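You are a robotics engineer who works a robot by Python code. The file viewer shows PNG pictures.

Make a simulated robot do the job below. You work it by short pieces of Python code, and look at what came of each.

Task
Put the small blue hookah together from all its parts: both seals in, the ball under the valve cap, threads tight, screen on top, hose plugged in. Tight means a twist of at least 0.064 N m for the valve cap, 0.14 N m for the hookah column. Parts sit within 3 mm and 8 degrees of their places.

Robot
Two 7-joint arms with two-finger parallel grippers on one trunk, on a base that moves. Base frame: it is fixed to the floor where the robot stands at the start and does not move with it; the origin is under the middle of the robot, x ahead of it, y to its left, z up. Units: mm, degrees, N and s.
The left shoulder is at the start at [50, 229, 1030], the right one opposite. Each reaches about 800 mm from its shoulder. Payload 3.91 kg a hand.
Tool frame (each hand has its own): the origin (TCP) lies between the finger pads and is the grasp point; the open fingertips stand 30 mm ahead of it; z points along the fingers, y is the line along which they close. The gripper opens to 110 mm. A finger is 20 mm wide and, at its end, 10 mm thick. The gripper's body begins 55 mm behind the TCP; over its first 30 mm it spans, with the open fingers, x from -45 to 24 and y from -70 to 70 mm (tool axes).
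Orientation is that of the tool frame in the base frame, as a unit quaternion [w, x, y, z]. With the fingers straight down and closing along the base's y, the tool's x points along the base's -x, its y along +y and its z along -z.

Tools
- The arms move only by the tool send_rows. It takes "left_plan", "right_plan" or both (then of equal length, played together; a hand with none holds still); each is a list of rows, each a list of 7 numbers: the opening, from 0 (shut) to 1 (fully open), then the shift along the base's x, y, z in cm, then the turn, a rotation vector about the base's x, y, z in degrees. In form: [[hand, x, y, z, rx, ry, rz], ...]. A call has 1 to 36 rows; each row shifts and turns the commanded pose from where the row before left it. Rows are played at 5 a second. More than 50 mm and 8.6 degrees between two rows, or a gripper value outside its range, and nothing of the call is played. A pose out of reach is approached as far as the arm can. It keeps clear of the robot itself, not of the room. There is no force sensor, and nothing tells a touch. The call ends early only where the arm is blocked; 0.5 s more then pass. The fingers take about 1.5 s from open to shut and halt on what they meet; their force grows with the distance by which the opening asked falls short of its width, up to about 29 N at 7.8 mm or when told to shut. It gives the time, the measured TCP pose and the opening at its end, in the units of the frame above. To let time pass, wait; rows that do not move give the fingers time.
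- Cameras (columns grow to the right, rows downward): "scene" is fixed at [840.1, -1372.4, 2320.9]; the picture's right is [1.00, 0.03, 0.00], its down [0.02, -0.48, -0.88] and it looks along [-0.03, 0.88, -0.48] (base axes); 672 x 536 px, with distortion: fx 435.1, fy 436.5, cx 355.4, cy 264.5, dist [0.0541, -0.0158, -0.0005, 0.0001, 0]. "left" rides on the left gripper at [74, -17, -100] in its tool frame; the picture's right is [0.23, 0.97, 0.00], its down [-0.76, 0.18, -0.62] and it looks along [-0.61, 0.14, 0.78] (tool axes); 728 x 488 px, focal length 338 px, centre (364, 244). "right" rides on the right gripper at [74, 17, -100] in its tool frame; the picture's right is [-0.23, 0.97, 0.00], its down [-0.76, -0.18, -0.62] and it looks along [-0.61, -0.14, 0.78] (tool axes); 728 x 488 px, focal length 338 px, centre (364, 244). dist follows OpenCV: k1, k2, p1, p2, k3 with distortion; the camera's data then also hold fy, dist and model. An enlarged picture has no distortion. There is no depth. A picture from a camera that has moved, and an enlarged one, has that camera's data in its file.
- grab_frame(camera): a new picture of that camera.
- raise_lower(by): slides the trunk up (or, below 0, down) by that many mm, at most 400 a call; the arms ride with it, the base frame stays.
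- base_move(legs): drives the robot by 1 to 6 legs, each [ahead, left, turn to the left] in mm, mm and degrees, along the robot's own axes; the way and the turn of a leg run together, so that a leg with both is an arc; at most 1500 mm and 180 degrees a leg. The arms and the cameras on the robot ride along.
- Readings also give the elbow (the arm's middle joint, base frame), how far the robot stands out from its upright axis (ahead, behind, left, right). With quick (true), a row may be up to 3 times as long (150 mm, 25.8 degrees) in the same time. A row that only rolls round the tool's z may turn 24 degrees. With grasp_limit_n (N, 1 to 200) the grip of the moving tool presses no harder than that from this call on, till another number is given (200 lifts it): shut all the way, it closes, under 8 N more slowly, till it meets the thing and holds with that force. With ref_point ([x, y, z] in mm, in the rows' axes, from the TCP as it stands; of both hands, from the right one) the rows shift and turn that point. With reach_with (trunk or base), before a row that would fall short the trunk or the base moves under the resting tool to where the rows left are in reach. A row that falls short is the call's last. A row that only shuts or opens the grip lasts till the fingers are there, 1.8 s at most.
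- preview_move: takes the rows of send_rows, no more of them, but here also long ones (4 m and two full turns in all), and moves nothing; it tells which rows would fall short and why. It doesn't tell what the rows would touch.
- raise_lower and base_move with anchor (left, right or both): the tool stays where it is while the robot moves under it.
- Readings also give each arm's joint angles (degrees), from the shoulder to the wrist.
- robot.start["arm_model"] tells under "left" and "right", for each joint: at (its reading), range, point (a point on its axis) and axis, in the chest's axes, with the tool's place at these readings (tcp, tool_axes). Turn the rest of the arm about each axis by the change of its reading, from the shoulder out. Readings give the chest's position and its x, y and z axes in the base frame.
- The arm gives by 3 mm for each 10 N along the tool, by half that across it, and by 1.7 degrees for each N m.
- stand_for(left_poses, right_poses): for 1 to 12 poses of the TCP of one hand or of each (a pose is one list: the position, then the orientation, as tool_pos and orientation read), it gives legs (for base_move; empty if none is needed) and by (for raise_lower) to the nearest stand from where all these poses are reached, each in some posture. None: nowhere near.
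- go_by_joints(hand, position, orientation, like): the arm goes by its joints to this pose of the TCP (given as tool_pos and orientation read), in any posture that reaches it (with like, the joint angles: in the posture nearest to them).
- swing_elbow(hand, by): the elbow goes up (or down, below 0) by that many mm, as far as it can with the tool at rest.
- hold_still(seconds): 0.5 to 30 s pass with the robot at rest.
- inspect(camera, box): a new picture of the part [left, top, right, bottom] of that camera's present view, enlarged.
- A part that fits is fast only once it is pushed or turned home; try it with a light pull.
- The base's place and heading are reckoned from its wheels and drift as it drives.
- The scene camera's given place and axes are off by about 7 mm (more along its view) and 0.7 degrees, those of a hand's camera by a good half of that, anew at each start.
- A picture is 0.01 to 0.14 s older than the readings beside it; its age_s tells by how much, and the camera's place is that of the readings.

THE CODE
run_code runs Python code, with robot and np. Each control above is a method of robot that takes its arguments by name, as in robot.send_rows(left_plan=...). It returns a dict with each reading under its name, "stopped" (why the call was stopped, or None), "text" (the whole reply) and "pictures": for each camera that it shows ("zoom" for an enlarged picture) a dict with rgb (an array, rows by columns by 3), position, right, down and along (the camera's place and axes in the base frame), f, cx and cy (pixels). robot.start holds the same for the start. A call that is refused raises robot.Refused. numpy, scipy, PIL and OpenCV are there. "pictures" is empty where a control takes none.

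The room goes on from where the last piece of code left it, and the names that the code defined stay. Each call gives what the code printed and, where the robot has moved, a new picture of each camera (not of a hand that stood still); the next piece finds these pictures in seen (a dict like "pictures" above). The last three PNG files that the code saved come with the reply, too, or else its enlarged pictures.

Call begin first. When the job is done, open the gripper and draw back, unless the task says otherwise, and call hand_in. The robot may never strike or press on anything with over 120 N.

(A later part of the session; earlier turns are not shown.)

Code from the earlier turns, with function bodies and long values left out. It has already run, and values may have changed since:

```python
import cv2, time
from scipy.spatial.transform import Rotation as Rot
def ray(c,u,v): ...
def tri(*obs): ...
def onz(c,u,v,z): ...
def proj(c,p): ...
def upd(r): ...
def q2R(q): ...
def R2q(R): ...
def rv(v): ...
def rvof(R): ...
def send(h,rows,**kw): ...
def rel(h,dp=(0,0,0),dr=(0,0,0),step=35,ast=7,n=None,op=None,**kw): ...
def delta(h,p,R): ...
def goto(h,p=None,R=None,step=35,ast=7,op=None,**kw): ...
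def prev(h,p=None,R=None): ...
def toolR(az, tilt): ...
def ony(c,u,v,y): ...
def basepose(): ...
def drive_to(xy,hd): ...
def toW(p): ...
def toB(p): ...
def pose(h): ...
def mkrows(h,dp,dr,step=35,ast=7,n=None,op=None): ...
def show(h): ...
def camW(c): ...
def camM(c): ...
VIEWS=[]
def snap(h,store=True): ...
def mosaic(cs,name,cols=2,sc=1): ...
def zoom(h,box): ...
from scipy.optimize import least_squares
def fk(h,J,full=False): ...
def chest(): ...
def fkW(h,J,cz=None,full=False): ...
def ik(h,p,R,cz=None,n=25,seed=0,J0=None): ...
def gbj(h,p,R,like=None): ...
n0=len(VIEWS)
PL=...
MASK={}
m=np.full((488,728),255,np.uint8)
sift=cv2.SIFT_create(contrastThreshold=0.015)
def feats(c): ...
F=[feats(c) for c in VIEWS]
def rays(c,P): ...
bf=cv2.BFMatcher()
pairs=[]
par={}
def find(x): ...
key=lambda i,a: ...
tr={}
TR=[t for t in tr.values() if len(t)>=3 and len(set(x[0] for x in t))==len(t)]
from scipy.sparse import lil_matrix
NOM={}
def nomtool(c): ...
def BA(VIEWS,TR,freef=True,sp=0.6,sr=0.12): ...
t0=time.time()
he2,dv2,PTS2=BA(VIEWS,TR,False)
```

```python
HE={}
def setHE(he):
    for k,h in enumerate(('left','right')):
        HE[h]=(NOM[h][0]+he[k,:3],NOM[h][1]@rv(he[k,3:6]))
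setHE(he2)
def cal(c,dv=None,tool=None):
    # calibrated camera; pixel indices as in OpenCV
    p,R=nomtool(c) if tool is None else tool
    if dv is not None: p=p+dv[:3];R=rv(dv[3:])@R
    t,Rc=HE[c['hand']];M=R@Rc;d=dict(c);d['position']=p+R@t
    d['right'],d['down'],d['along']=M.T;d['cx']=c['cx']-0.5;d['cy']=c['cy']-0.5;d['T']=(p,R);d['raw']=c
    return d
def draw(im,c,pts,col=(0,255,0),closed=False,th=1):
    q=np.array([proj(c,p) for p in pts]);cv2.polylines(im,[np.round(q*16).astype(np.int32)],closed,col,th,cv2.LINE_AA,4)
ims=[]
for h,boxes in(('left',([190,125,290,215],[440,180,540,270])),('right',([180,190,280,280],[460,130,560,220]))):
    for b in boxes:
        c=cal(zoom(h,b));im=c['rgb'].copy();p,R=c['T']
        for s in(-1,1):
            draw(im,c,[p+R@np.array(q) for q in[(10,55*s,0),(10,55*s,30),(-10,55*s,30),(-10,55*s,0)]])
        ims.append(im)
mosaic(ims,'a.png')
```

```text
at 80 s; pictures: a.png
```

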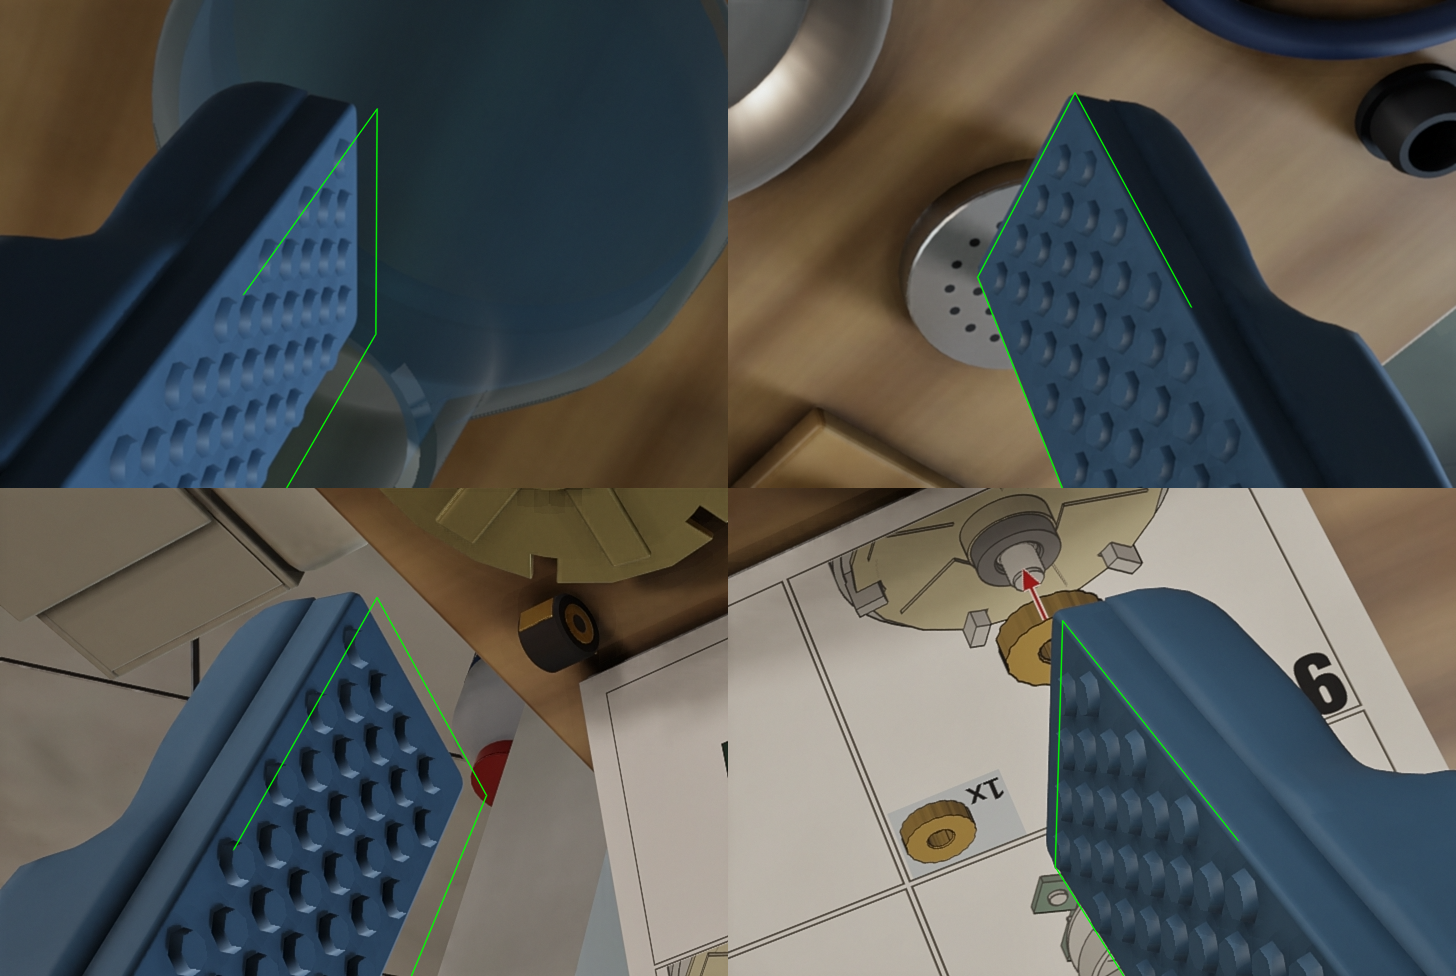

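```python
ZC=[]
for h,boxes in(('left',([190,125,290,215],[440,180,540,270])),('right',([180,190,280,280],[460,130,560,220]))):
    for b in boxes: ZC.append(zoom(h,b))
tips=[(0,0,(356,104),(1,-1)),(0,0,(357,328),(-1,-1)),(0,1,(347,93),(1,1)),(0,1,(250,277),(-1,1)),(1,2,(360,104),(1,-1)),(1,2,(464,290),(-1,-1)),(1,3,(327,122),(1,1)),(1,3,(319,374),(-1,1))]
TIP=[(k,np.array([(u-ZC[z]['cx']+.5)/ZC[z]['f'],(v-ZC[z]['cy']+.5)/ZC[z]['f']]),s) for k,z,(u,v),s in tips]
def BA(VIEWS,TR,sp=0.5,sr=0.07):
    nv=len(VIEWS);NT=[nomtool(c) for c in VIEWS];hi=np.array([0 if c['hand']=='left' else 1 for c in VIEWS])
    ob=np.array([(k,x[0],x[1],x[2]) for k,t in enumerate(TR) for x in t]);pi=ob[:,0].astype(int);vi=ob[:,1].astype(int);uv=ob[:,2:]
    CV=[cal(c) for c in VIEWS]
    P0=np.array([tri(*[(CV[x[0]],x[1],x[2]) for x in t])[0] for t in TR])
    TP=np.array([n[0] for n in NT]);TRm=np.array([n[1] for n in NT])
    nt=np.array([NOM['left'][0],NOM['right'][0]]);nR=np.array([NOM['left'][1],NOM['right'][1]]);G=15
    def f(x):
        he=x[:12].reshape(2,6);g=x[12:15];dv=x[G:G+6*nv].reshape(nv,6);P=x[G+6*nv:].reshape(-1,3)
        Rt=Rot.from_rotvec(np.radians(dv[:,3:])).as_matrix()@TRm;pt=TP+dv[:,:3]
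        Rc=nR@Rot.from_rotvec(np.radians(he[:,3:6])).as_matrix();tc=nt+he[:,:3]
        C=pt+np.einsum('nij,nj->ni',Rt,tc[hi]);M=Rt@Rc[hi]
        q=np.einsum('nji,nj->ni',M[vi],P[pi]-C[vi]);xy=q[:,:2]/q[:,2:]
        e=xy*337.9+np.array([363.75,243.75])-uv
        e=e/0.4;n=np.linalg.norm(e,axis=1,keepdims=True);e=e*np.sqrt(2*np.log1p(n**2/2))/np.maximum(n,1e-9)
        et=[]
        for k,o,s in TIP:
            q=Rc[k].T@(np.array([s[0]*(10+g[0]),s[1]*(55.5+g[1]),30+g[2]])-tc[k]);et+=list((q[:2]/q[2]-o)*337.9/0.5)
        return np.r_[e.ravel(),(dv/np.array([sp]*3+[sr]*3)).ravel(),(he/np.array([4,4,6,.5,.5,.5])).ravel(),g/np.array([.3,.7,.4]),et]
    x0=np.r_[he2[:,:6].ravel(),np.zeros(3+6*nv),P0.ravel()];no=len(ob)
    S=lil_matrix((len(f(x0)),len(x0)),dtype=int)
    for k in range(no):
        for a in(0,1):
            S[2*k+a,6*hi[vi[k]]:6*hi[vi[k]]+6]=1;S[2*k+a,G+6*vi[k]:G+6+6*vi[k]]=1;S[2*k+a,G+6*nv+3*pi[k]:G+3+6*nv+3*pi[k]]=1
    for k in range(6*nv): S[2*no+k,G+k]=1
    S[2*no+6*nv:,:G]=1
    from scipy.optimize._numdiff import approx_derivative,group_columns
    from scipy.sparse.linalg import spsolve
    import scipy.sparse as sps
    S=S.tocsr();gr=group_columns(S);x=x0;lam=1e-3;r=f(x)
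    for it in range(100):
        J=approx_derivative(f,x,method='2-point',abs_step=1e-5,sparsity=(S,gr));A=(J.T@J).tocsc();g=J.T@r
        for k in range(14):
            dx=-spsolve(A+lam*sps.diags(A.diagonal()+1e-6),g);r2=f(x+dx)
            if r2@r2<r@r: break
            lam*=5
        imp=r@r-r2@r2
        if imp>0: x=x+dx;r=r2;lam=max(lam/10,1e-8)
        if imp<0.01: break
    e=np.linalg.norm(r[:2*no].reshape(-1,2),axis=1)*0.4
    print('it',it,'cost',r@r,'med px',np.median(e));print(x[:12].reshape(2,6),x[12:15],r[-16:])
    dv=x[G:G+6*nv].reshape(nv,6);print('view corr std',dv.std(0))
    good=[k for k in range(len(TR)) if e[pi==k].max()<1.0]
    return x[:12].reshape(2,6),dv,x[G+6*nv:].reshape(-1,3),good
he3,dv3,PTS,good=BA(VIEWS,TR)
TR2=[TR[k] for k in good];print(len(TR2))
he3,dv3,PTS,good=BA(VIEWS,TR2)
setHE(he3);CV=[cal(c,d) for c,d in zip(VIEWS,dv3)]
print(HE)
print(np.histogram(PTS[:,2],bins=np.arange(-20,21,4)),np.histogram(PTS[:,2],bins=np.arange(780,821,2)))
```

```text
it 49 cost 4328.465297162445 med px 0.3297000202966155
[[ 2.57  0.26 -6.21 -0.13 -0.34 -0.12]
 [-1.73 -0.52  9.01  0.41  0.19 -0.3 ]] [-0.11  0.17  0.14] [ 0.72  0.08  0.37 -0.17 -0.75  0.06 -0.54 -0.54 -1.18 -0.62  0.82  3.11
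  0.32  0.63  0.68 -2.23]
view corr std [0.36 0.39 0.43 0.04 0.03 0.04]
320
it 17 cost 1703.1366386517814 med px 0.27003962394593783
[[ 2.72  0.17 -6.41 -0.15 -0.33 -0.12]
 [-1.6  -0.46  8.75  0.41  0.18 -0.3 ]] [-0.09  0.27  0.1 ] [ 0.73  0.07  0.37 -0.17 -0.64  0.13 -0.46 -0.49 -1.19 -0.67  0.79  3.04
  0.2   0.63  0.57 -2.25]
view corr std [0.36 0.36 0.41 0.04 0.03 0.04]
{'left': (array([  75.9 ,  -16.98, -105.39]), array([[ 0.23, -0.76, -0.61],
       [ 0.97,  0.18,  0.14],
       [ 0.  , -0.63,  0.78]])), 'right': (array([ 71.38,  16.57, -90.26]), array([[-0.22, -0.77, -0.6 ],
       [ 0.98, -0.17, -0.14],
       [ 0.  , -0.62,  0.79]]))}
(array([0, 0, 0, 0, 0, 0, 1, 0, 1, 1]), array([-20, -16, -12,  -8,  -4,   0,   4,   8,  12,  16,  20])) (array([ 1,  0,  0,  0,  0,  1,  2,  4,  9, 16, 15, 21, 15, 10, 18, 20,  6,
        8,  3,  4]), array([780, 782, 784, 786, 788, 790, 792, 794, 796, 798, 800, 802, 804,
       806, 808, 810, 812, 814, 816, 818, 820]))
at 80 s; pictures: 133_zoom.png, 134_zoom.png, 135_zoom.png
```

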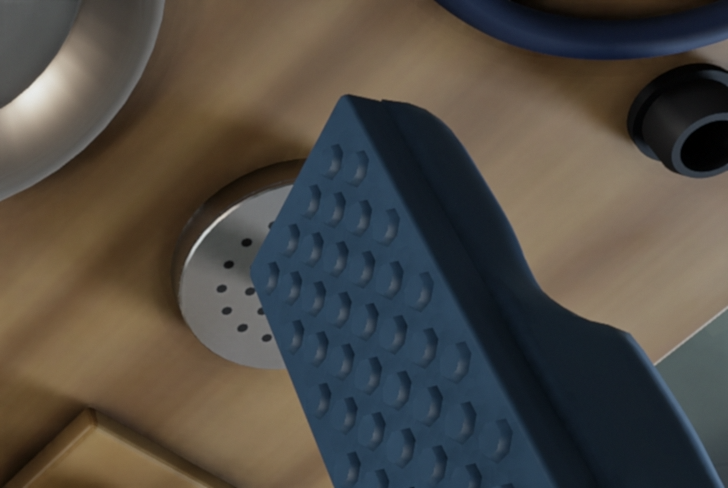

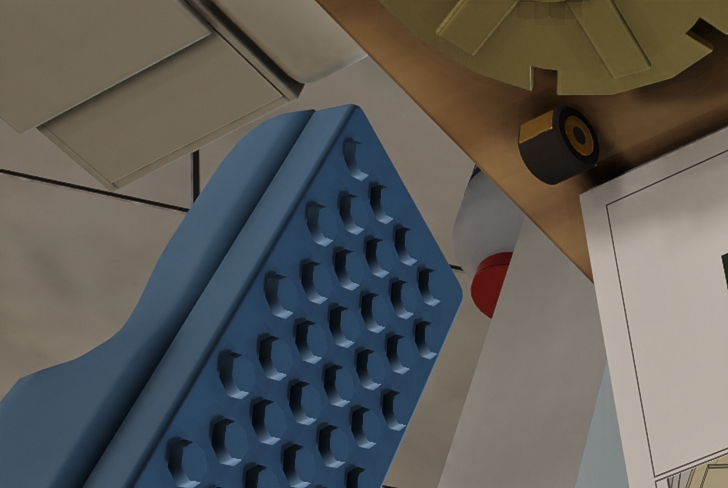

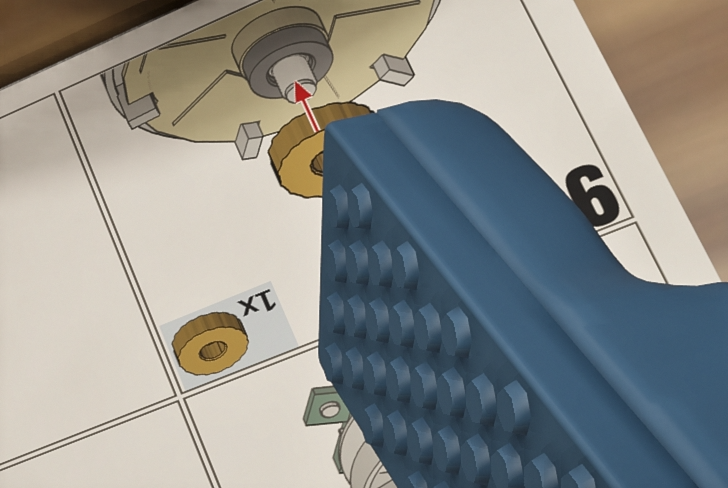

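```python
clk=dict(white=[(0,424,144),(1,307,199),(2,310,167),(6,356,107)],tray=[(0,511,144),(1,386,227),(2,381,224),(6,434,116)],
 coltop=[(0,432,262),(1,266,321),(4,402,261),(6,350,223)],vase=[(1,381,129),(2,422,59),(4,637,55)],ball=[(1,561,47),(2,582,85),(10,320,67)],cap=[(1,589,91),(2,601,132),(10,360,107)],
 grom=[(1,405,322),(4,474,265),(6,467,205),(18,551,203)],bowl=[(0,691,96),(2,512,275),(6,577,105),(18,487,52)],screen=[(0,502,234),(1,360,299),(2,330,304),(6,423,194)])
G={}
for n,o in clk.items():
    p,e=tri(*[(CV[i],u,v) for i,u,v in o]);G[n]=p;print(n,p,e)
from scipy.ndimage import map_coordinates,gaussian_filter
def projN(c,P):
    q=(P-c['position'])@camM(c);return np.c_[c['cx']+c['f']*q[:,0]/q[:,2],c['cy']+c['f']*q[:,1]/q[:,2]]
def circ(cen,r,n=72,ax=None,a0=0,a1=360):
    a=np.radians(np.linspace(a0,a1,n,endpoint=False));e1,e2=np.array([1.,0,0]),np.array([0,1.,0])
    if ax is not None:
        ax=np.array(ax,float)/np.linalg.norm(ax);e1=e1-ax*(e1@ax) if abs(ax[0])<.9 else e2-ax*(e2@ax);e1/=np.linalg.norm(e1);e2=np.cross(ax,e1)
    return np.array(cen,float)+r*(np.outer(np.cos(a),e1)+np.outer(np.sin(a),e2))
def vis(c,uv,usemask=True):
    H,W=c['rgb'].shape[:2];ok=(uv[:,0]>3)&(uv[:,0]<W-4)&(uv[:,1]>3)&(uv[:,1]<H-4)
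    if usemask and c['hand'] in MASK:
        u=np.clip(((uv[:,0]-c['cx'])/c['f']*337.9+363.5).round().astype(int),0,727);v=np.clip(((uv[:,1]-c['cy'])/c['f']*337.9+243.5).round().astype(int),0,487)
        ok&=MASK[c['hand']][v,u]>0
    return ok
def edges(c,cen,r,wmm,ax=None,pol=0,arc=None,n=72,usemask=True):
    P=circ(cen,r,n,ax);uv=projN(c,P);t=np.roll(uv,-1,0)-np.roll(uv,1,0);nn=np.c_[t[:,1],-t[:,0]];nn/=np.linalg.norm(nn,axis=1,keepdims=True)+1e-9
    if ((uv-uv.mean(0))*nn).sum()<0: nn=-nn
    ok=vis(c,uv,usemask)
    if arc is not None:
        d=c['position']-np.array(cen)
        if ax is None: d[2]=0
        else: d=d-np.array(ax)*(d@ax)
        d/=np.linalg.norm(d);cs=(P-cen)@d/r
        ok&=(cs>arc[0])&(cs<arc[1])
    if ok.sum()<6: return None
    w=max(1.2,wmm*c['f']/np.linalg.norm(c['position']-np.array(cen)));s=np.arange(-w,w+.01,0.25)
    if 'g' not in c: c['g']=gaussian_filter(np.sqrt(c['rgb'].astype(np.float32)),(0.7,0.7,0))
    X=uv[ok,None,:]+s[None,:,None]*nn[ok,None,:]
    smp=lambda X:np.stack([map_coordinates(c['g'][...,k],[X[...,1],X[...,0]],order=1) for k in range(3)],-1)
    D=smp(X+0.7*nn[ok,None,:])-smp(X-0.7*nn[ok,None,:])
    g=np.linalg.norm(D,axis=-1) if pol==0 else np.maximum(pol*D.sum(-1)/1.7,0)
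    k=g.argmax(1);m=g.max(1);keep=(k>0)&(k<len(s)-1)&(m>0.25)
    idx=np.where(ok)[0][keep]
    return idx,X[np.arange(len(k)),k][keep],nn[ok][keep],np.minimum(m[keep],1.5)
def fitc(cs,cen,r,ws=(3,2,1.2),fix='',ax=None,pol=0,arc=None,usemask=True,quiet=False,n=72):
    x=np.r_[cen,r].astype(float);free=[i for i,k in enumerate('xyzr') if k not in fix]
    for w in ws:
        E=[(c,edges(c,x[:3],x[3],w,ax,pol,arc,n,usemask)) for c in cs];E=[(c,e) for c,e in E if e is not None and len(e[0])>4]
        def f(y):
            z=x.copy();z[free]=y;P=circ(z[:3],z[3],n,ax)
            return np.concatenate([((projN(c,P[e[0]])-e[1])*e[2]).sum(1)*np.linalg.norm(c['position']-z[:3])/c['f']*np.sqrt(e[3]) for c,e in E])
        s=least_squares(f,x[free],loss='cauchy',f_scale=max(0.15,w/5));x[free]=s.x
    if not quiet: print('fit',x,'n',len(s.fun),'views',len(E),'med',np.median(np.abs(s.fun)).round(2))
    return x
def crop(c,P,size,out=360):
    u,v=proj(c,P);s=size*c['f']/np.linalg.norm(c['position']-np.array(P));k=out/s
    M=np.array([[k,0,out/2-k*u],[0,k,out/2-k*v]]);d=dict(c);d.pop('g',None)
    d['rgb']=cv2.warpAffine(c['rgb'],M,(out,out),flags=cv2.INTER_CUBIC);d['f']=c['f']*k;d['cx']=k*c['cx']+M[0,2];d['cy']=k*c['cy']+M[1,2];return d
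def over(c,cl,gam=1.0,ax=None):
    im=(255*(c['rgb']/255.)**gam).astype(np.uint8).copy()
    for x in cl:
        q=projN(c,circ(x[:3],x[3],48,ax))
        for u,v in q: cv2.circle(im,(int(u*16),int(v*16)),14,(0,255,0),-1,cv2.LINE_AA,4)
    return im
C={}
for n,p,r_,pol in[('white_o',G['white'],24,-1),('white_i',G['white'],14.5,1),('tray_b',G['tray'],6.5,1),('bowl',G['bowl'],27,0),('cap',G['cap'],11,0),('grom',G['grom'],6,0)]:
    print(n,end=' ');C[n]=fitc(CV,p,r_,pol=pol)
```

```text
white [489.42 -97.84 821.99] [1.37, 1.16, 0.16, 0.53]
tray [517.44  14.53 812.49] [2.09, 1.19, 1.56, 0.8]
coltop [ 570.14 -116.8   957.68] [0.91, 0.49, 0.66, 0.55]
vase [339.57 -43.19 948.64] [0.53, 2.56, 2.43]
ball [266.38 133.31 804.75] [0.29, 0.29, 0.13]
cap [296.22 183.14 810.89] [0.67, 0.14, 0.59]
grom [714.25 101.18 808.19] [0.54, 1.08, 1.1, 0.37]
bowl [481.9  180.21 864.26] [0.56, 2.51, 1.85, 0.87]
screen [661.88   7.77 819.77] [2.89, 1.6, 2.16, 3.63]
white_o fit [490.77 -98.06 823.16  26.49] n 962 views 18 med 0.35
white_i fit [490.86 -98.07 822.52  14.61] n 1142 views 17 med 0.41
tray_b fit [521.05  16.24 808.32   7.06] n 1117 views 18 med 0.46
bowl fit [481.67 178.55 867.98  25.64] n 699 views 18 med 0.61
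cap fit [296.55 182.14 817.3   11.87] n 332 views 7 med 0.46
grom fit [710.    99.93 812.97   4.4 ] n 576 views 10 med 0.65
at 80 s; pictures: none, as the robot has not moved
```

```python
def settle(t=0.6): upd(robot.hold_still(seconds=max(t,0.5)))
def curcam(h):
    p,R=pose(h);t,Rc=HE[h];M=R@Rc
    return dict(position=p+R@t,right=M[:,0],down=M[:,1],along=M[:,2],f=337.9,cx=363.5,cy=243.5,hand=h)
def look(h,P,size=80):
    c=curcam(h);u,v=proj(c,P);d=(np.array(P)-c['position'])@c['along'];s=max(size*337.9/d,30)
    if not(0<u<728 and 0<v<488) or d<0: return None
    s=min(s,487);w=s*728/488;l=min(max(u-w/2,0),728-w);t=min(max(v-s/2,0),488-s)
    return cal(zoom(h,[l,t,l+w,t+s]))
ITEMS=dict(white=([490.8,-98,815],70),tray=([519,15,810],130),col=([570,-117,880],190),vase=([339.5,-43,890],200),ball=([266.4,133.3,803],50),cap=([296.4,182.5,808],50),grom=([712,100,806],50),bowl=([481.7,178.5,835],100),screen=([660,8,812],80),hub=([665,-92,960],110),plug=([355,140,805],90))
Z={k:[] for k in ITEMS}
def survey(h,names=None):
    out=[]
    for n in (names or ITEMS):
        P,s=ITEMS[n];c=curcam(h);uv=projN(c,np.array([P],float));c['rgb']=np.zeros((488,728,3))
        if (np.array(P)-c['position'])@c['along']>0 and vis(c,uv)[0]:
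            z=look(h,P,s);Z[n].append(z);out.append(n)
    print(h,out)
survey('left')
goto('left',[330,130,1020],toolR(0,-5));settle();show('left');survey('left')
goto('left',[520,200,1020],toolR(-35,0));settle();show('left');survey('left')
goto('left',[330,300,1050],toolR(-30,0));settle();show('left')
goto('right',[450,-120,1080],toolR(10,5));settle();show('right');survey('right')
goto('right',[300,-150,1080],toolR(45,0));settle();show('right');survey('right')
```

```text
left ['white', 'tray', 'grom', 'bowl']
left [ 329.86  131.42 1022.3 ] z [-0.087, -0.003, -0.996] y [0.007, 1.0, -0.004] w 110.1 J [125.1, 39.0, -115.8, 124.3, 116.6, -75.1, 74.3] elb [ 257.  410. 1287.] chest z 1149.1
left ['tray', 'vase', 'ball', 'cap', 'bowl', 'plug']
left [ 522.08  199.63 1020.8 ] z [0.003, -0.003, -1.0] y [0.569, 0.822, -0.001] w 110.1 J [112.4, 35.7, -113.3, 84.7, 109.1, -82.1, 9.3] elb [ 294.  394. 1244.] chest z 1150.3
left ['white', 'grom', 'bowl', 'screen']
left [ 326.73  298.87 1049.9 ] z [-0.002, -0.001, -1.0] y [0.501, 0.865, -0.002] w 110.1 J [130.4, 74.7, -114.8, 128.0, 106.9, -95.3, 21.5] elb [ 127.  523. 1206.] chest z 1149.8
right [ 447.36 -118.02 1080.6 ] z [0.081, 0.02, -0.997] y [-0.183, 0.983, 0.005] w 109.7 J [121.8, 32.8, -108.0, 101.6, -67.9, 82.3, -126.4] elb [ 282. -383. 1289.] chest z 1148.3
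right ['white', 'tray', 'col', 'grom', 'bowl', 'screen', 'hub']
right [ 298.42 -149.02 1079.3 ] z [0.009, -0.0, -1.0] y [-0.705, 0.709, -0.007] w 109.7 J [126.7, 46.7, -101.6, 131.3, -61.5, 85.9, -143.7] elb [ 235. -444. 1283.] chest z 1149.5
right ['white', 'tray', 'col', 'vase', 'bowl', 'screen']
at 93 s; pictures: scene, right, left, 170_zoom.png, 171_zoom.png, 172_zoom.png
```

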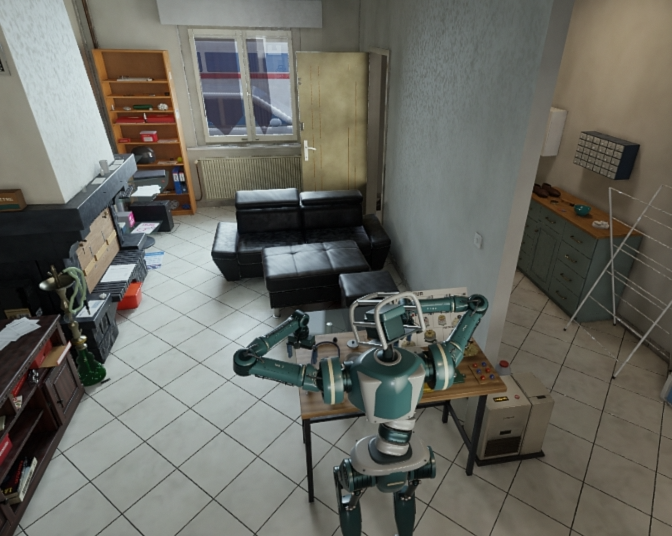

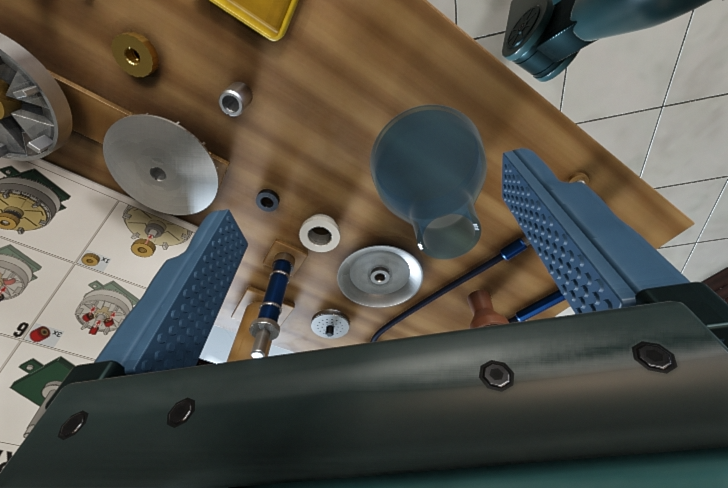

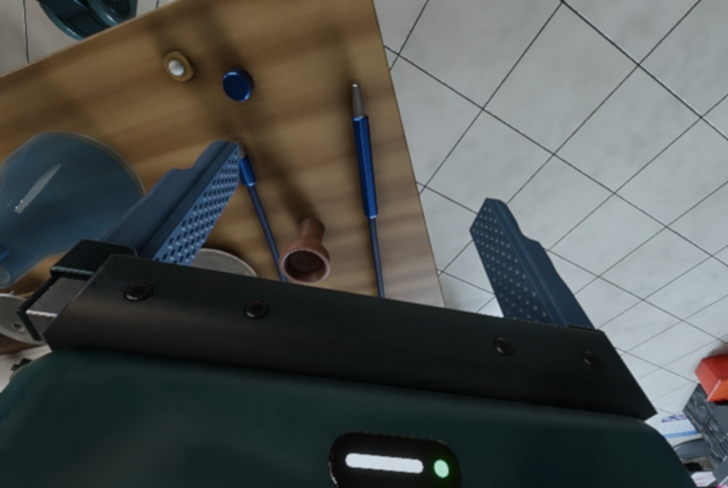

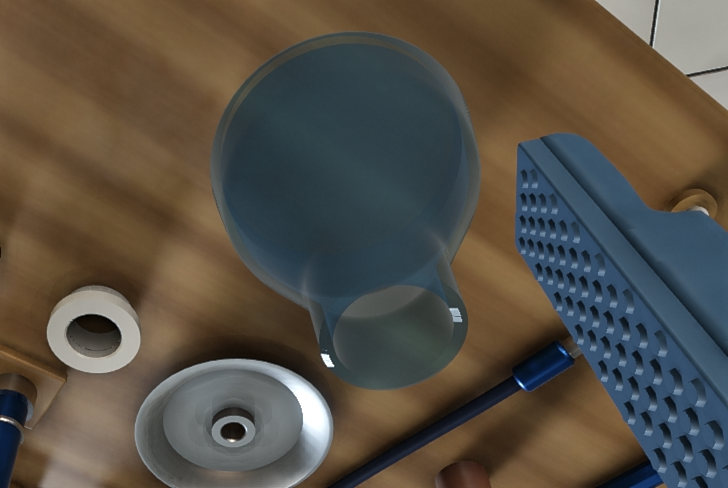

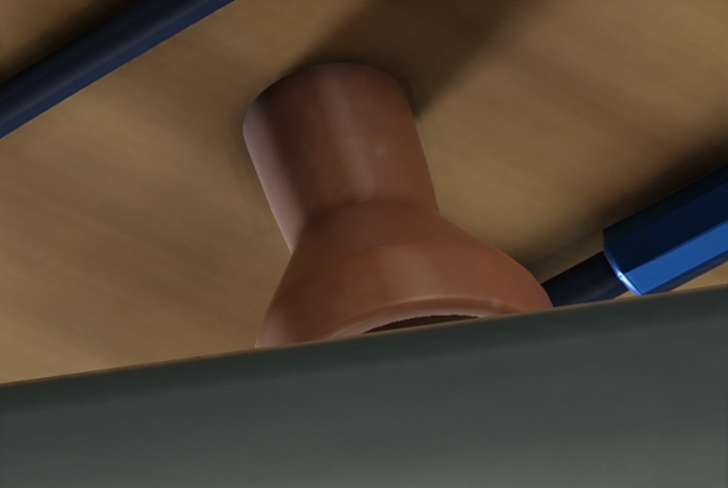

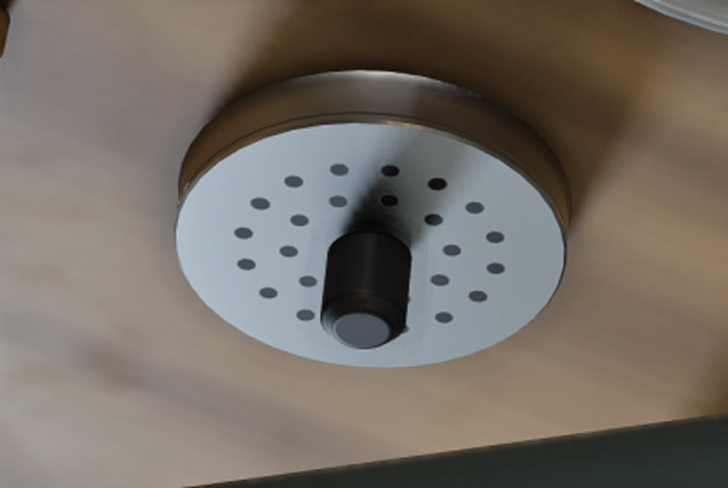

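```python
print(prev('right',[340,-250,1050],toolR(35,50)))
goto('right',[340,-250,1050],toolR(35,50))
print(prev('right',[350,-240,960],toolR(35,52)))
goto('right',[350,-240,960],toolR(35,52));settle();show('right')
def profile(c,P,z0,z1,hw,k=None,grid=10,gam=0.8):
    P=np.array(P,float);d=P[:2]-c['position'][:2];d/=np.linalg.norm(d);e=np.array([d[1],-d[0],0])
    k=k or 600/(z1-z0);us=np.arange(-hw,hw,1/k);zs=np.arange(z1,z0,-1/k)
    Q=np.array([P[0],P[1],0])+us[None,:,None]*e+zs[:,None,None]*np.array([0,0,1.])
    uv=projN(c,Q.reshape(-1,3)).reshape(len(zs),len(us),2).astype(np.float32)
    im=cv2.remap((255*(c['rgb']/255.)**gam).astype(np.uint8),uv[...,0],uv[...,1],cv2.INTER_CUBIC);o=im.copy()
    for z in np.arange(np.ceil(z0/grid)*grid,z1,grid):
        y=int(round((z1-z)*k));cv2.line(o,(0,y),(im.shape[1],y),(0,255,0),1)
    for u in np.arange(-np.floor(hw/grid)*grid,hw,grid):
        x=int(round((u+hw)*k));cv2.line(o,(x,0),(x,im.shape[0]),(255,0,0) if abs(u)<1e-6 else (0,255,0),1)
    im=cv2.addWeighted(im,0.7,o,0.3,0)
    for z in np.arange(np.ceil(z0/grid)*grid,z1,grid): cv2.putText(im,'%d'%z,(0,int(round((z1-z)*k))+4),0,0.4,(255,255,0),1)
    return im
SV={}
for n,P,s in[('col',[570.1,-116.8,880],190),('hub',[665,-92,900],230),('white',[490.8,-98,810],70),('vase',[339.5,-43,880],220),('hubtop',[665,-92,965],90)]:
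    SV[n]=look('right',P,s);print(n,SV[n] is not None)
```

```text
right hand would fall short: row 5, 6, 7, 8 (row 5: joint 4 at its end (1 is at the shoulder); short by 12.0 mm and 6.0 degrees; the last pose is in reach with the trunk moved by -100.0 mm; with reach_with the robot looks for a place from which the rows are in reach)
right hand would fall short: row 1, 2, 3, 4 (row 1: joint 4 at its end (1 is at the shoulder); short by 26.0 mm and 6.0 degrees; the last pose is in reach with the trunk moved by 50.0 mm; with reach_with the robot looks for a place from which the rows are in reach)
right [ 325.16 -204.42 1063.1 ] z [0.353, 0.276, -0.894] y [-0.642, 0.766, -0.017] w 109.7 J [123.3, 76.0, -102.2, 144.0, -82.8, 72.5, -150.4] elb [ 129. -527. 1197.] chest z 1149.5
col True
hub True
white True
vase True
hubtop True
at 95 s; pictures: scene, right, 181_zoom.png, 182_zoom.png, 183_zoom.png
```

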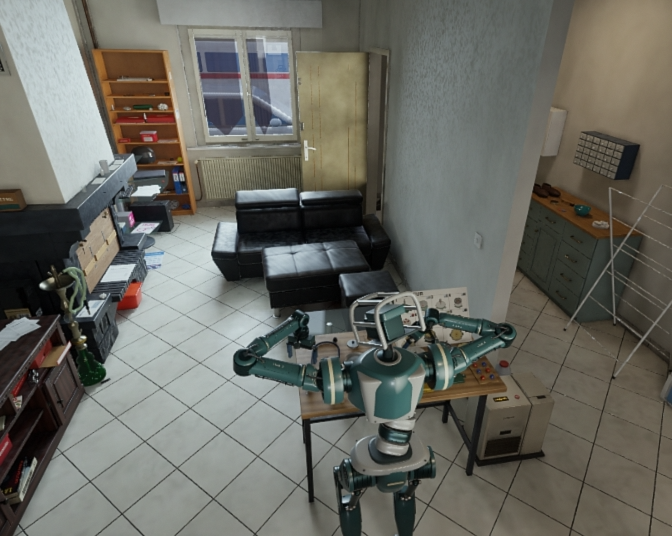

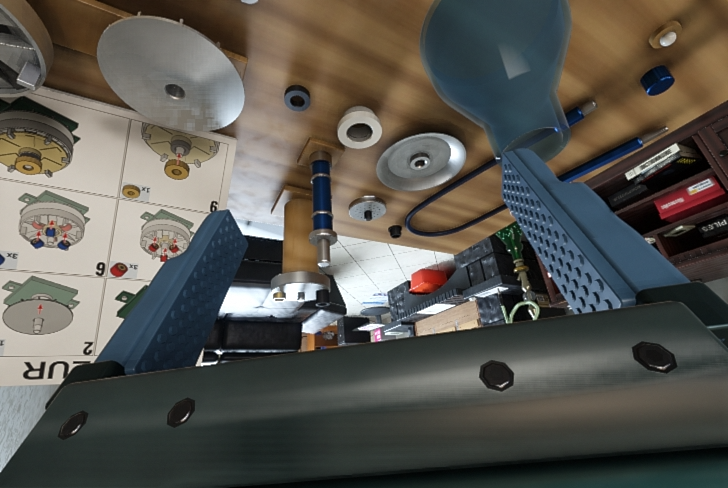

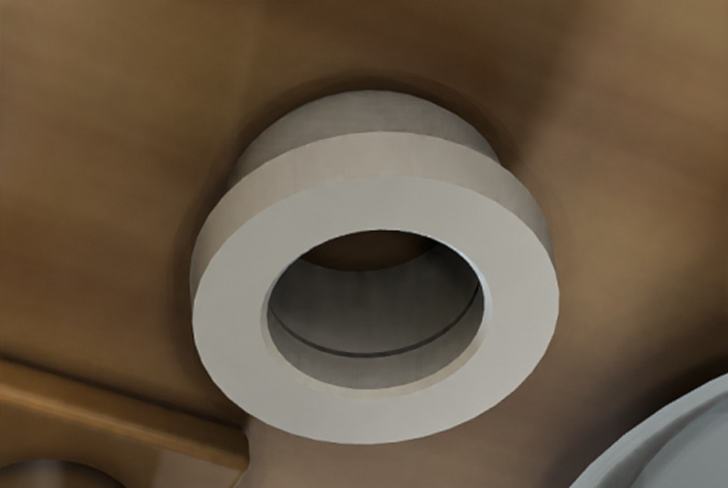

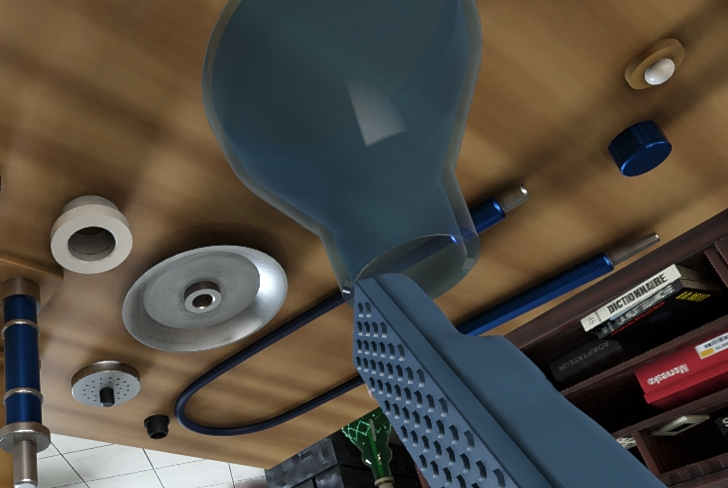

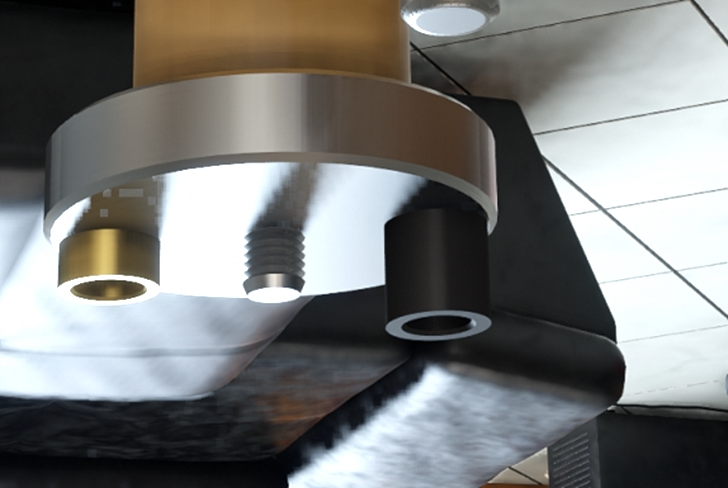

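```python
def goto(h,p=None,R=None,step=35,ast=7,op=None,check=True,**kw):
    dp,dr=delta(h,p,R);rows=mkrows(h,dp,dr,step,ast,op=op)
    if check:
        big=mkrows(h,dp,dr,op=op)[:36]
        t=robot.preview_move(**{h+'_plan':big})['text']
        if not t.startswith('every'): raise RuntimeError(t)
    return send(h,rows,**kw)
Z['white'].append(SV['white']);Z['hub'].append(SV['hubtop']);Z['col'].append(SV['col'])
h0,h1=Z['hub'][0],SV['hubtop']
C['white_o']=fitc(Z['white'],C['white_o'][:3],26.5,pol=-1)
C['white_i']=fitc(Z['white'],C['white_i'][:3],14.5,pol=1)
C['vase_o']=fitc(CV+Z['vase'],G['vase'],26,ws=(4,3,2,1.2))
C['vase_i']=fitc(CV+Z['vase'],C['vase_o'][:3],20.5,ws=(2,1.5,1))
ims=[over(crop(c,C['vase_o'][:3],90),[C['vase_o'],C['vase_i']]) for c in [CV[1],CV[2],CV[4],CV[5],CV[10],CV[12]]+Z['vase']]
mosaic(ims,'a.png',4)
mosaic([h0['rgb'],Z['col'][0]['rgb'],Z['grom'][1]['rgb'],Z['cap'][0]['rgb'],Z['ball'][0]['rgb'],Z['plug'][0]['rgb']],'b.png',2)
mosaic([profile(SV['col'],[570.1,-116.8],785,970,40),profile(SV['white'],[490.8,-98],780,840,35)],'c.png',2)
```

```text
fit [490.86 -98.04 823.45  26.06] n 321 views 5 med 0.31
fit [490.84 -98.03 822.53  15.4 ] n 360 views 5 med 0.27
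fit [340.4  -41.72 949.    25.91] n 826 views 20 med 0.21
fit [340.38 -41.75 949.21  21.07] n 860 views 20 med 0.21
at 95 s; pictures: a.png, b.png, c.png
```

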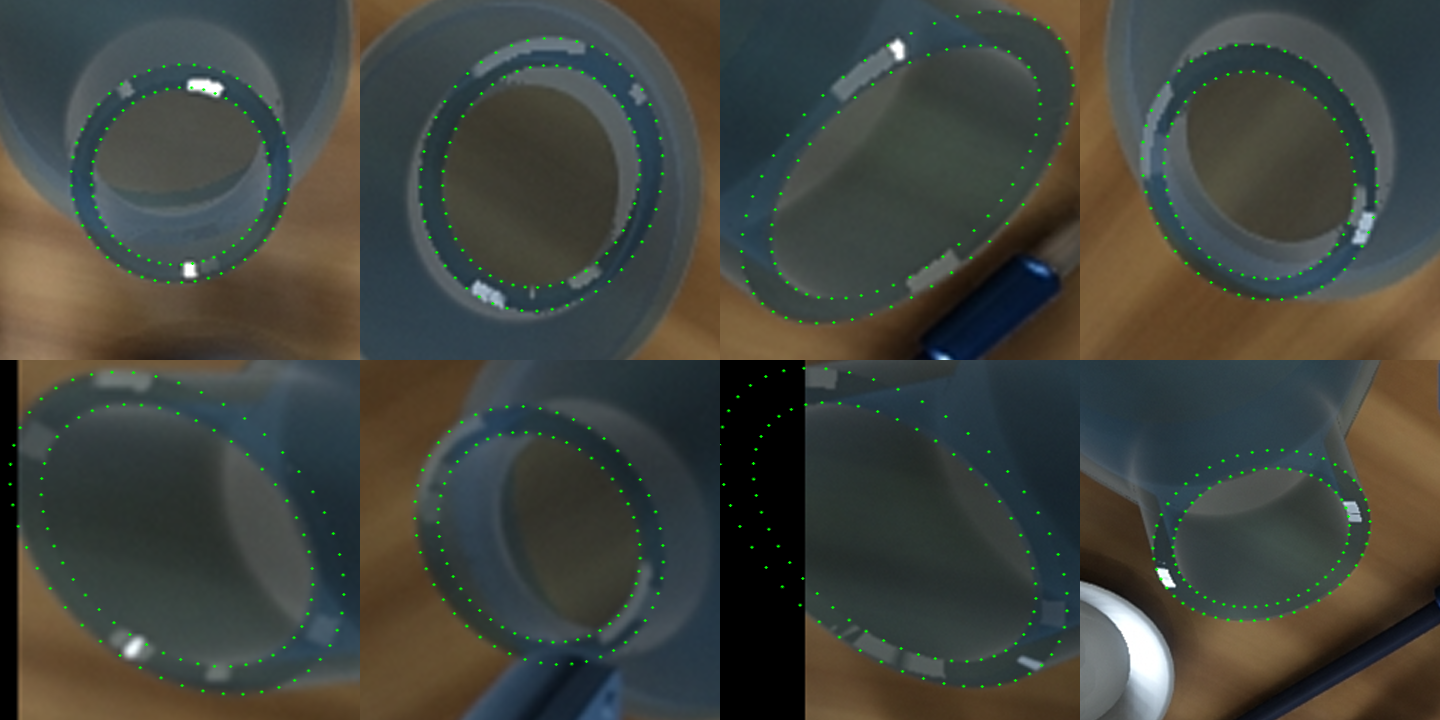

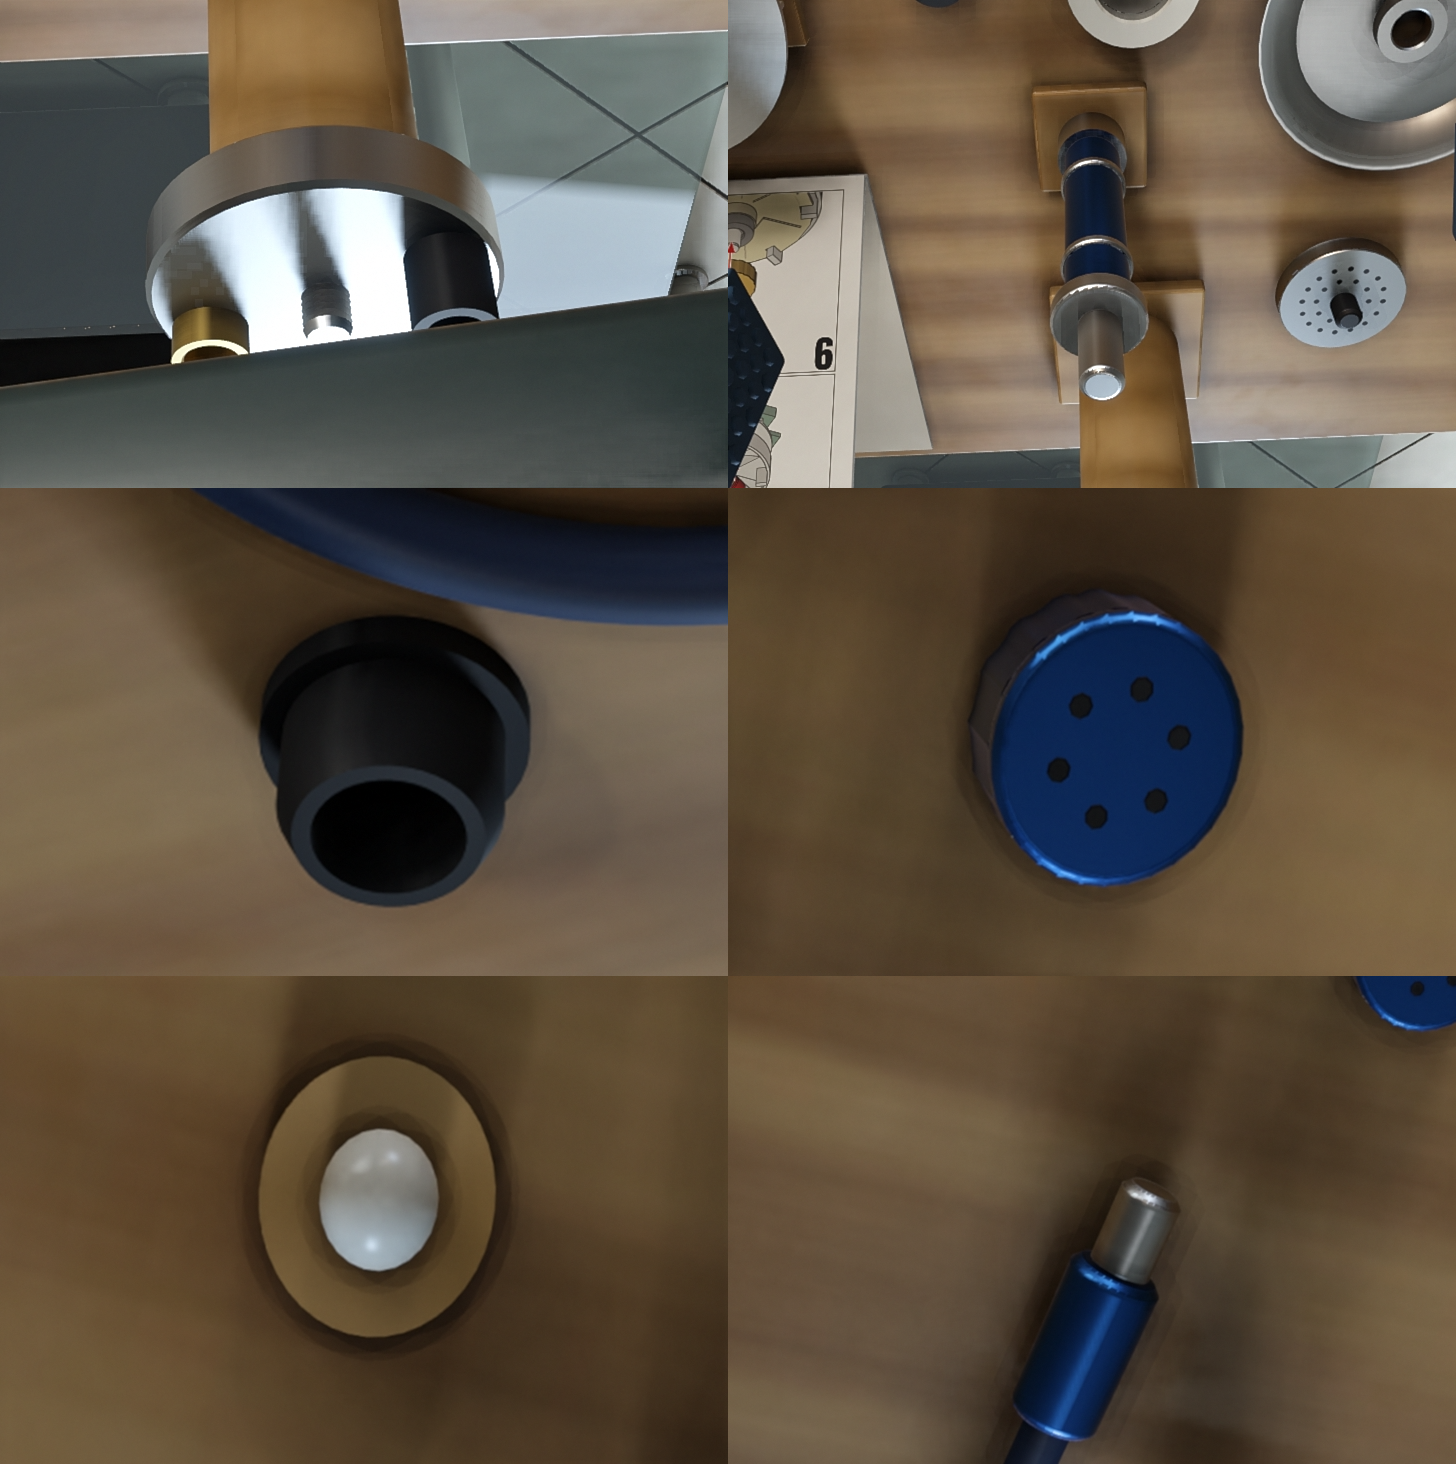

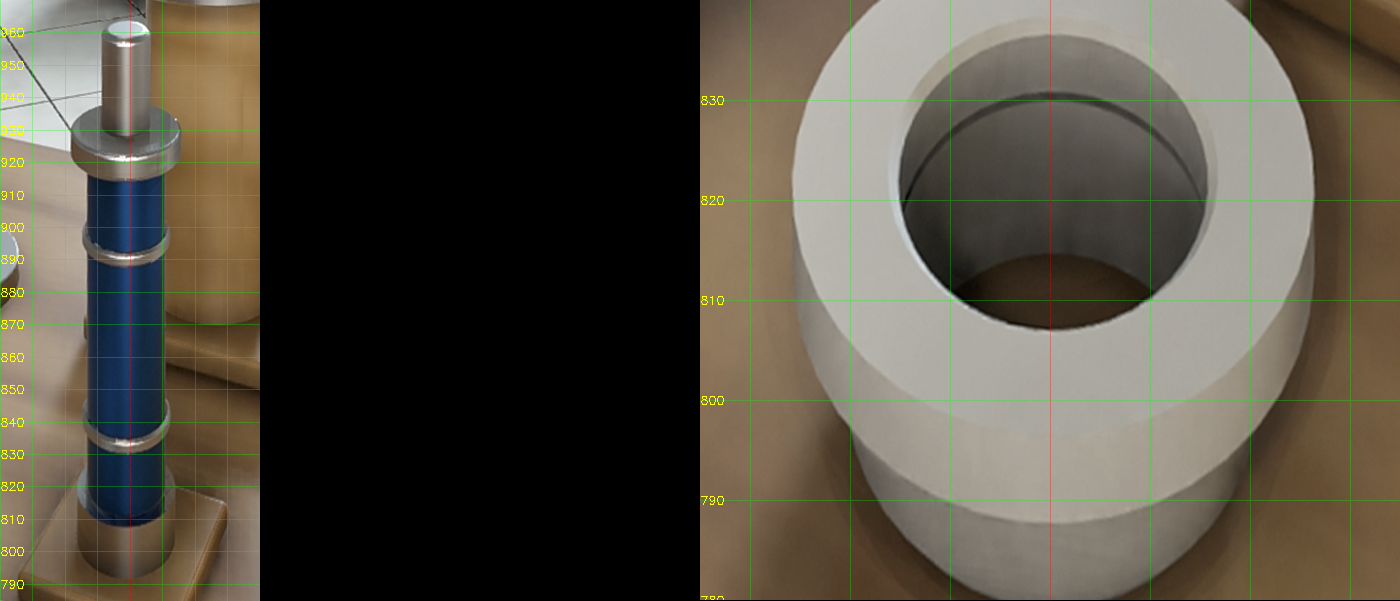

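```python
wc=C['white_o'][:2]
print('white flange bottom',end=' ');a=fitc(Z['white'],[*wc,815],26,fix='xyr',arc=(0.5,1.1),ws=(2,1))
print('white bottom',end=' ');b=fitc([SV['white'],Z['white'][-2]],[*wc,796],20,fix='xy',arc=(0.55,1.1),ws=(3,2,1))
mosaic([over(SV['white'],[a,b,C['white_o']]),over(Z['white'][-2],[a,b,C['white_o']])],'a.png')
print('table corner',tri((CV[10],495,67),(CV[13],585,18),(CV[14],(1072-582)/.8,(500-390)/.8)))
print('stud',tri((h1,274,295),(h0,328,336)))
print('brass',tri((h1,108,289),(h0,210,357),(CV[6],348.5,280.5),(CV[14],(617-582)/.8,(581-390)/.8)))
print('black',tri((h1,438,324),(h0,456,328),(CV[6],384.5,275.5)))
print('coltop',tri((Z['col'][0],1101-728,385),(SV['hubtop'],450,22)))
print('grom',tri((Z['grom'][1],388,836-488),(CV[6],467.3,207.5)))
```

```text
white flange bottom fit [490.86 -98.04 815.44  26.  ] n 117 views 5 med 0.24
white bottom fit [490.86 -98.04 801.41  20.15] n 45 views 2 med 0.16
table corner (array([222.5 , 321.7 , 797.24]), [0.65, 1.05, 0.55])
stud (array([ 692.1 , -101.13,  967.09]), [0.32, 0.32])
brass (array([ 704.3 , -129.46,  963.79]), [0.77, 0.36, 0.52, 0.8])
black (array([679.09, -73.  , 974.66]), [0.45, 0.6, 0.21])
coltop (array([ 566.8 , -116.48,  962.45]), [0.3, 0.3])
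grom (array([715.52, 100.31, 815.57]), [0.45, 0.45])
at 95 s; pictures: a.png
```

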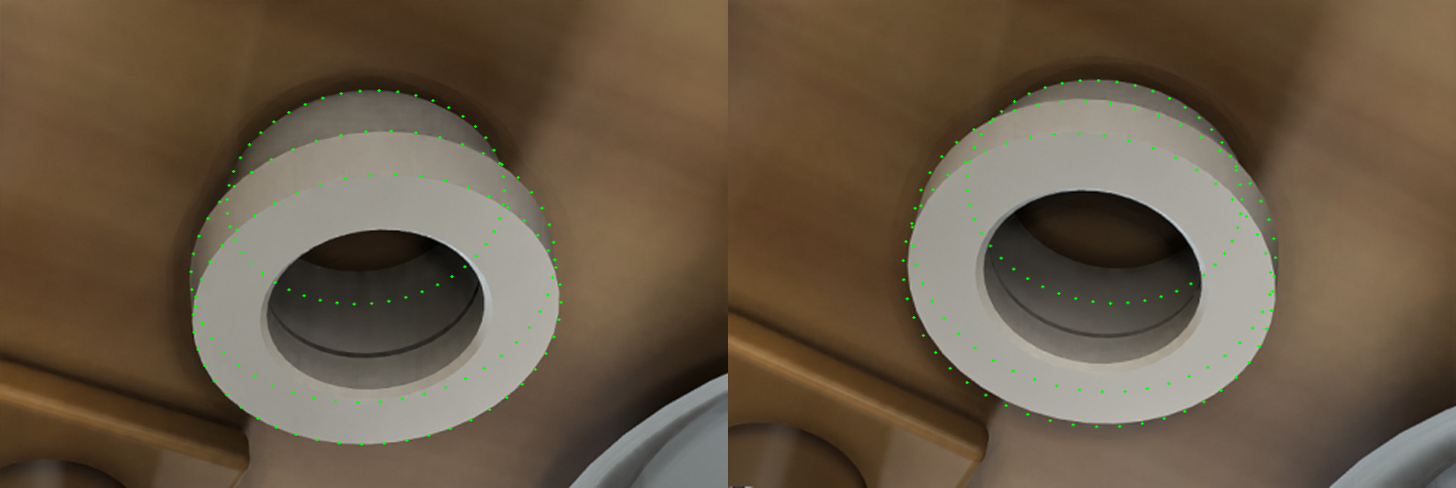

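```python
def F_(n,*a,**k):
    print(n,end=' ');C[n]=fitc(*a,**k);return C[n]
F_('white_ib',[SV['white'],Z['white'][-2]],[*wc,799],15.3,fix='xyr',arc=(-1.1,-0.6),ws=(3,2,1))
hv=[h0,h1,CV[4],CV[6],CV[14],CV[15],CV[7]]
F_('hub_top',hv,[691.7,-101.2,954],42,ws=(3,2,1))
F_('hub_bot',[h0,h1],[*C['hub_top'][:2],938],42.5,fix='xy',arc=(0.3,1.1),ws=(3,2,1))
F_('brass_o',hv,[704.3,-129.5,963.8],9.5,ws=(1.5,1))
F_('brass_i',hv,C['brass_o'][:3],6.3,ws=(1,.7))
F_('black_o',hv,[679.1,-73,974.7],9.5,ws=(1.5,1))
F_('black_i',hv,C['black_o'][:3],6.3,ws=(1,.7))
F_('col_fl',Z['col'],[566.8,-116.5,932],16,ws=(2,1))
F_('tray_rim',Z['tray'],[521,16,815],56,ws=(5,3,2,1))
F_('tray_bo',Z['tray'],[521,16,809],12.5,ws=(3,2,1))
F_('tray_bi',Z['tray'],C['tray_bo'][:3],7.3,ws=(1.5,1))
F_('screen',Z['screen'],[660,8,810],29,ws=(5,3,2,1))
F_('grom_i',Z['grom'],[715.5,100.3,815.5],7.3,ws=(1.5,1))
F_('grom_o',Z['grom'],C['grom_i'][:3],9.3,ws=(1,.7))
F_('bowl_i',Z['bowl']+CV,[481.7,178.5,867],21.5,ws=(2,1.5,1))
mosaic([over(h1,[C[k] for k in('hub_top','hub_bot','brass_o','brass_i','black_o','black_i')]),over(Z['col'][0],[C['col_fl']]),over(Z['tray'][2],[C['tray_rim'],C['tray_bo'],C['tray_bi']]),over(Z['screen'][1],[C['screen']]),over(Z['grom'][1],[C['grom_i'],C['grom_o']],0.6),over(Z['bowl'][1],[C['bowl_i']])],'a.png')
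```

```text
white_ib fit [490.86 -98.04 799.52  15.3 ] n 39 views 2 med 0.2
hub_top fit [ 690.66 -102.07  955.89   41.42] n 283 views 7 med 0.56
hub_bot fit [ 690.66 -102.07  939.33   42.85] n 57 views 2 med 0.36
brass_o fit [ 703.46 -129.79  964.1     9.2 ] n 235 views 7 med 0.55
brass_i fit [ 705.19 -129.64  963.92    5.66] n 400 views 6 med 0.48
black_o fit [679.54 -73.2  975.14  10.08] n 114 views 4 med 0.11
black_i fit [679.76 -73.43 974.92   6.15] n 284 views 4 med 0.43
col_fl fit [ 566.85 -116.02  931.3    16.99] n 171 views 3 med 0.3
tray_rim fit [521.21  15.86 817.06  61.25] n 150 views 4 med 0.31
tray_bo fit [520.71  16.53 810.    14.04] n 288 views 4 med 0.22
tray_bi fit [521.22  16.38 808.62   7.9 ] n 283 views 4 med 0.38
screen fit [663.34  10.05 808.89  32.1 ] n 194 views 3 med 0.24
grom_i fit [715.79 100.34 816.31   7.84] n 203 views 3 med 0.2
grom_o fit [715.65 100.38 816.3    9.81] n 187 views 3 med 0.16
bowl_i fit [481.66 178.71 869.47  22.14] n 695 views 22 med 0.42
at 95 s; pictures: a.png
```

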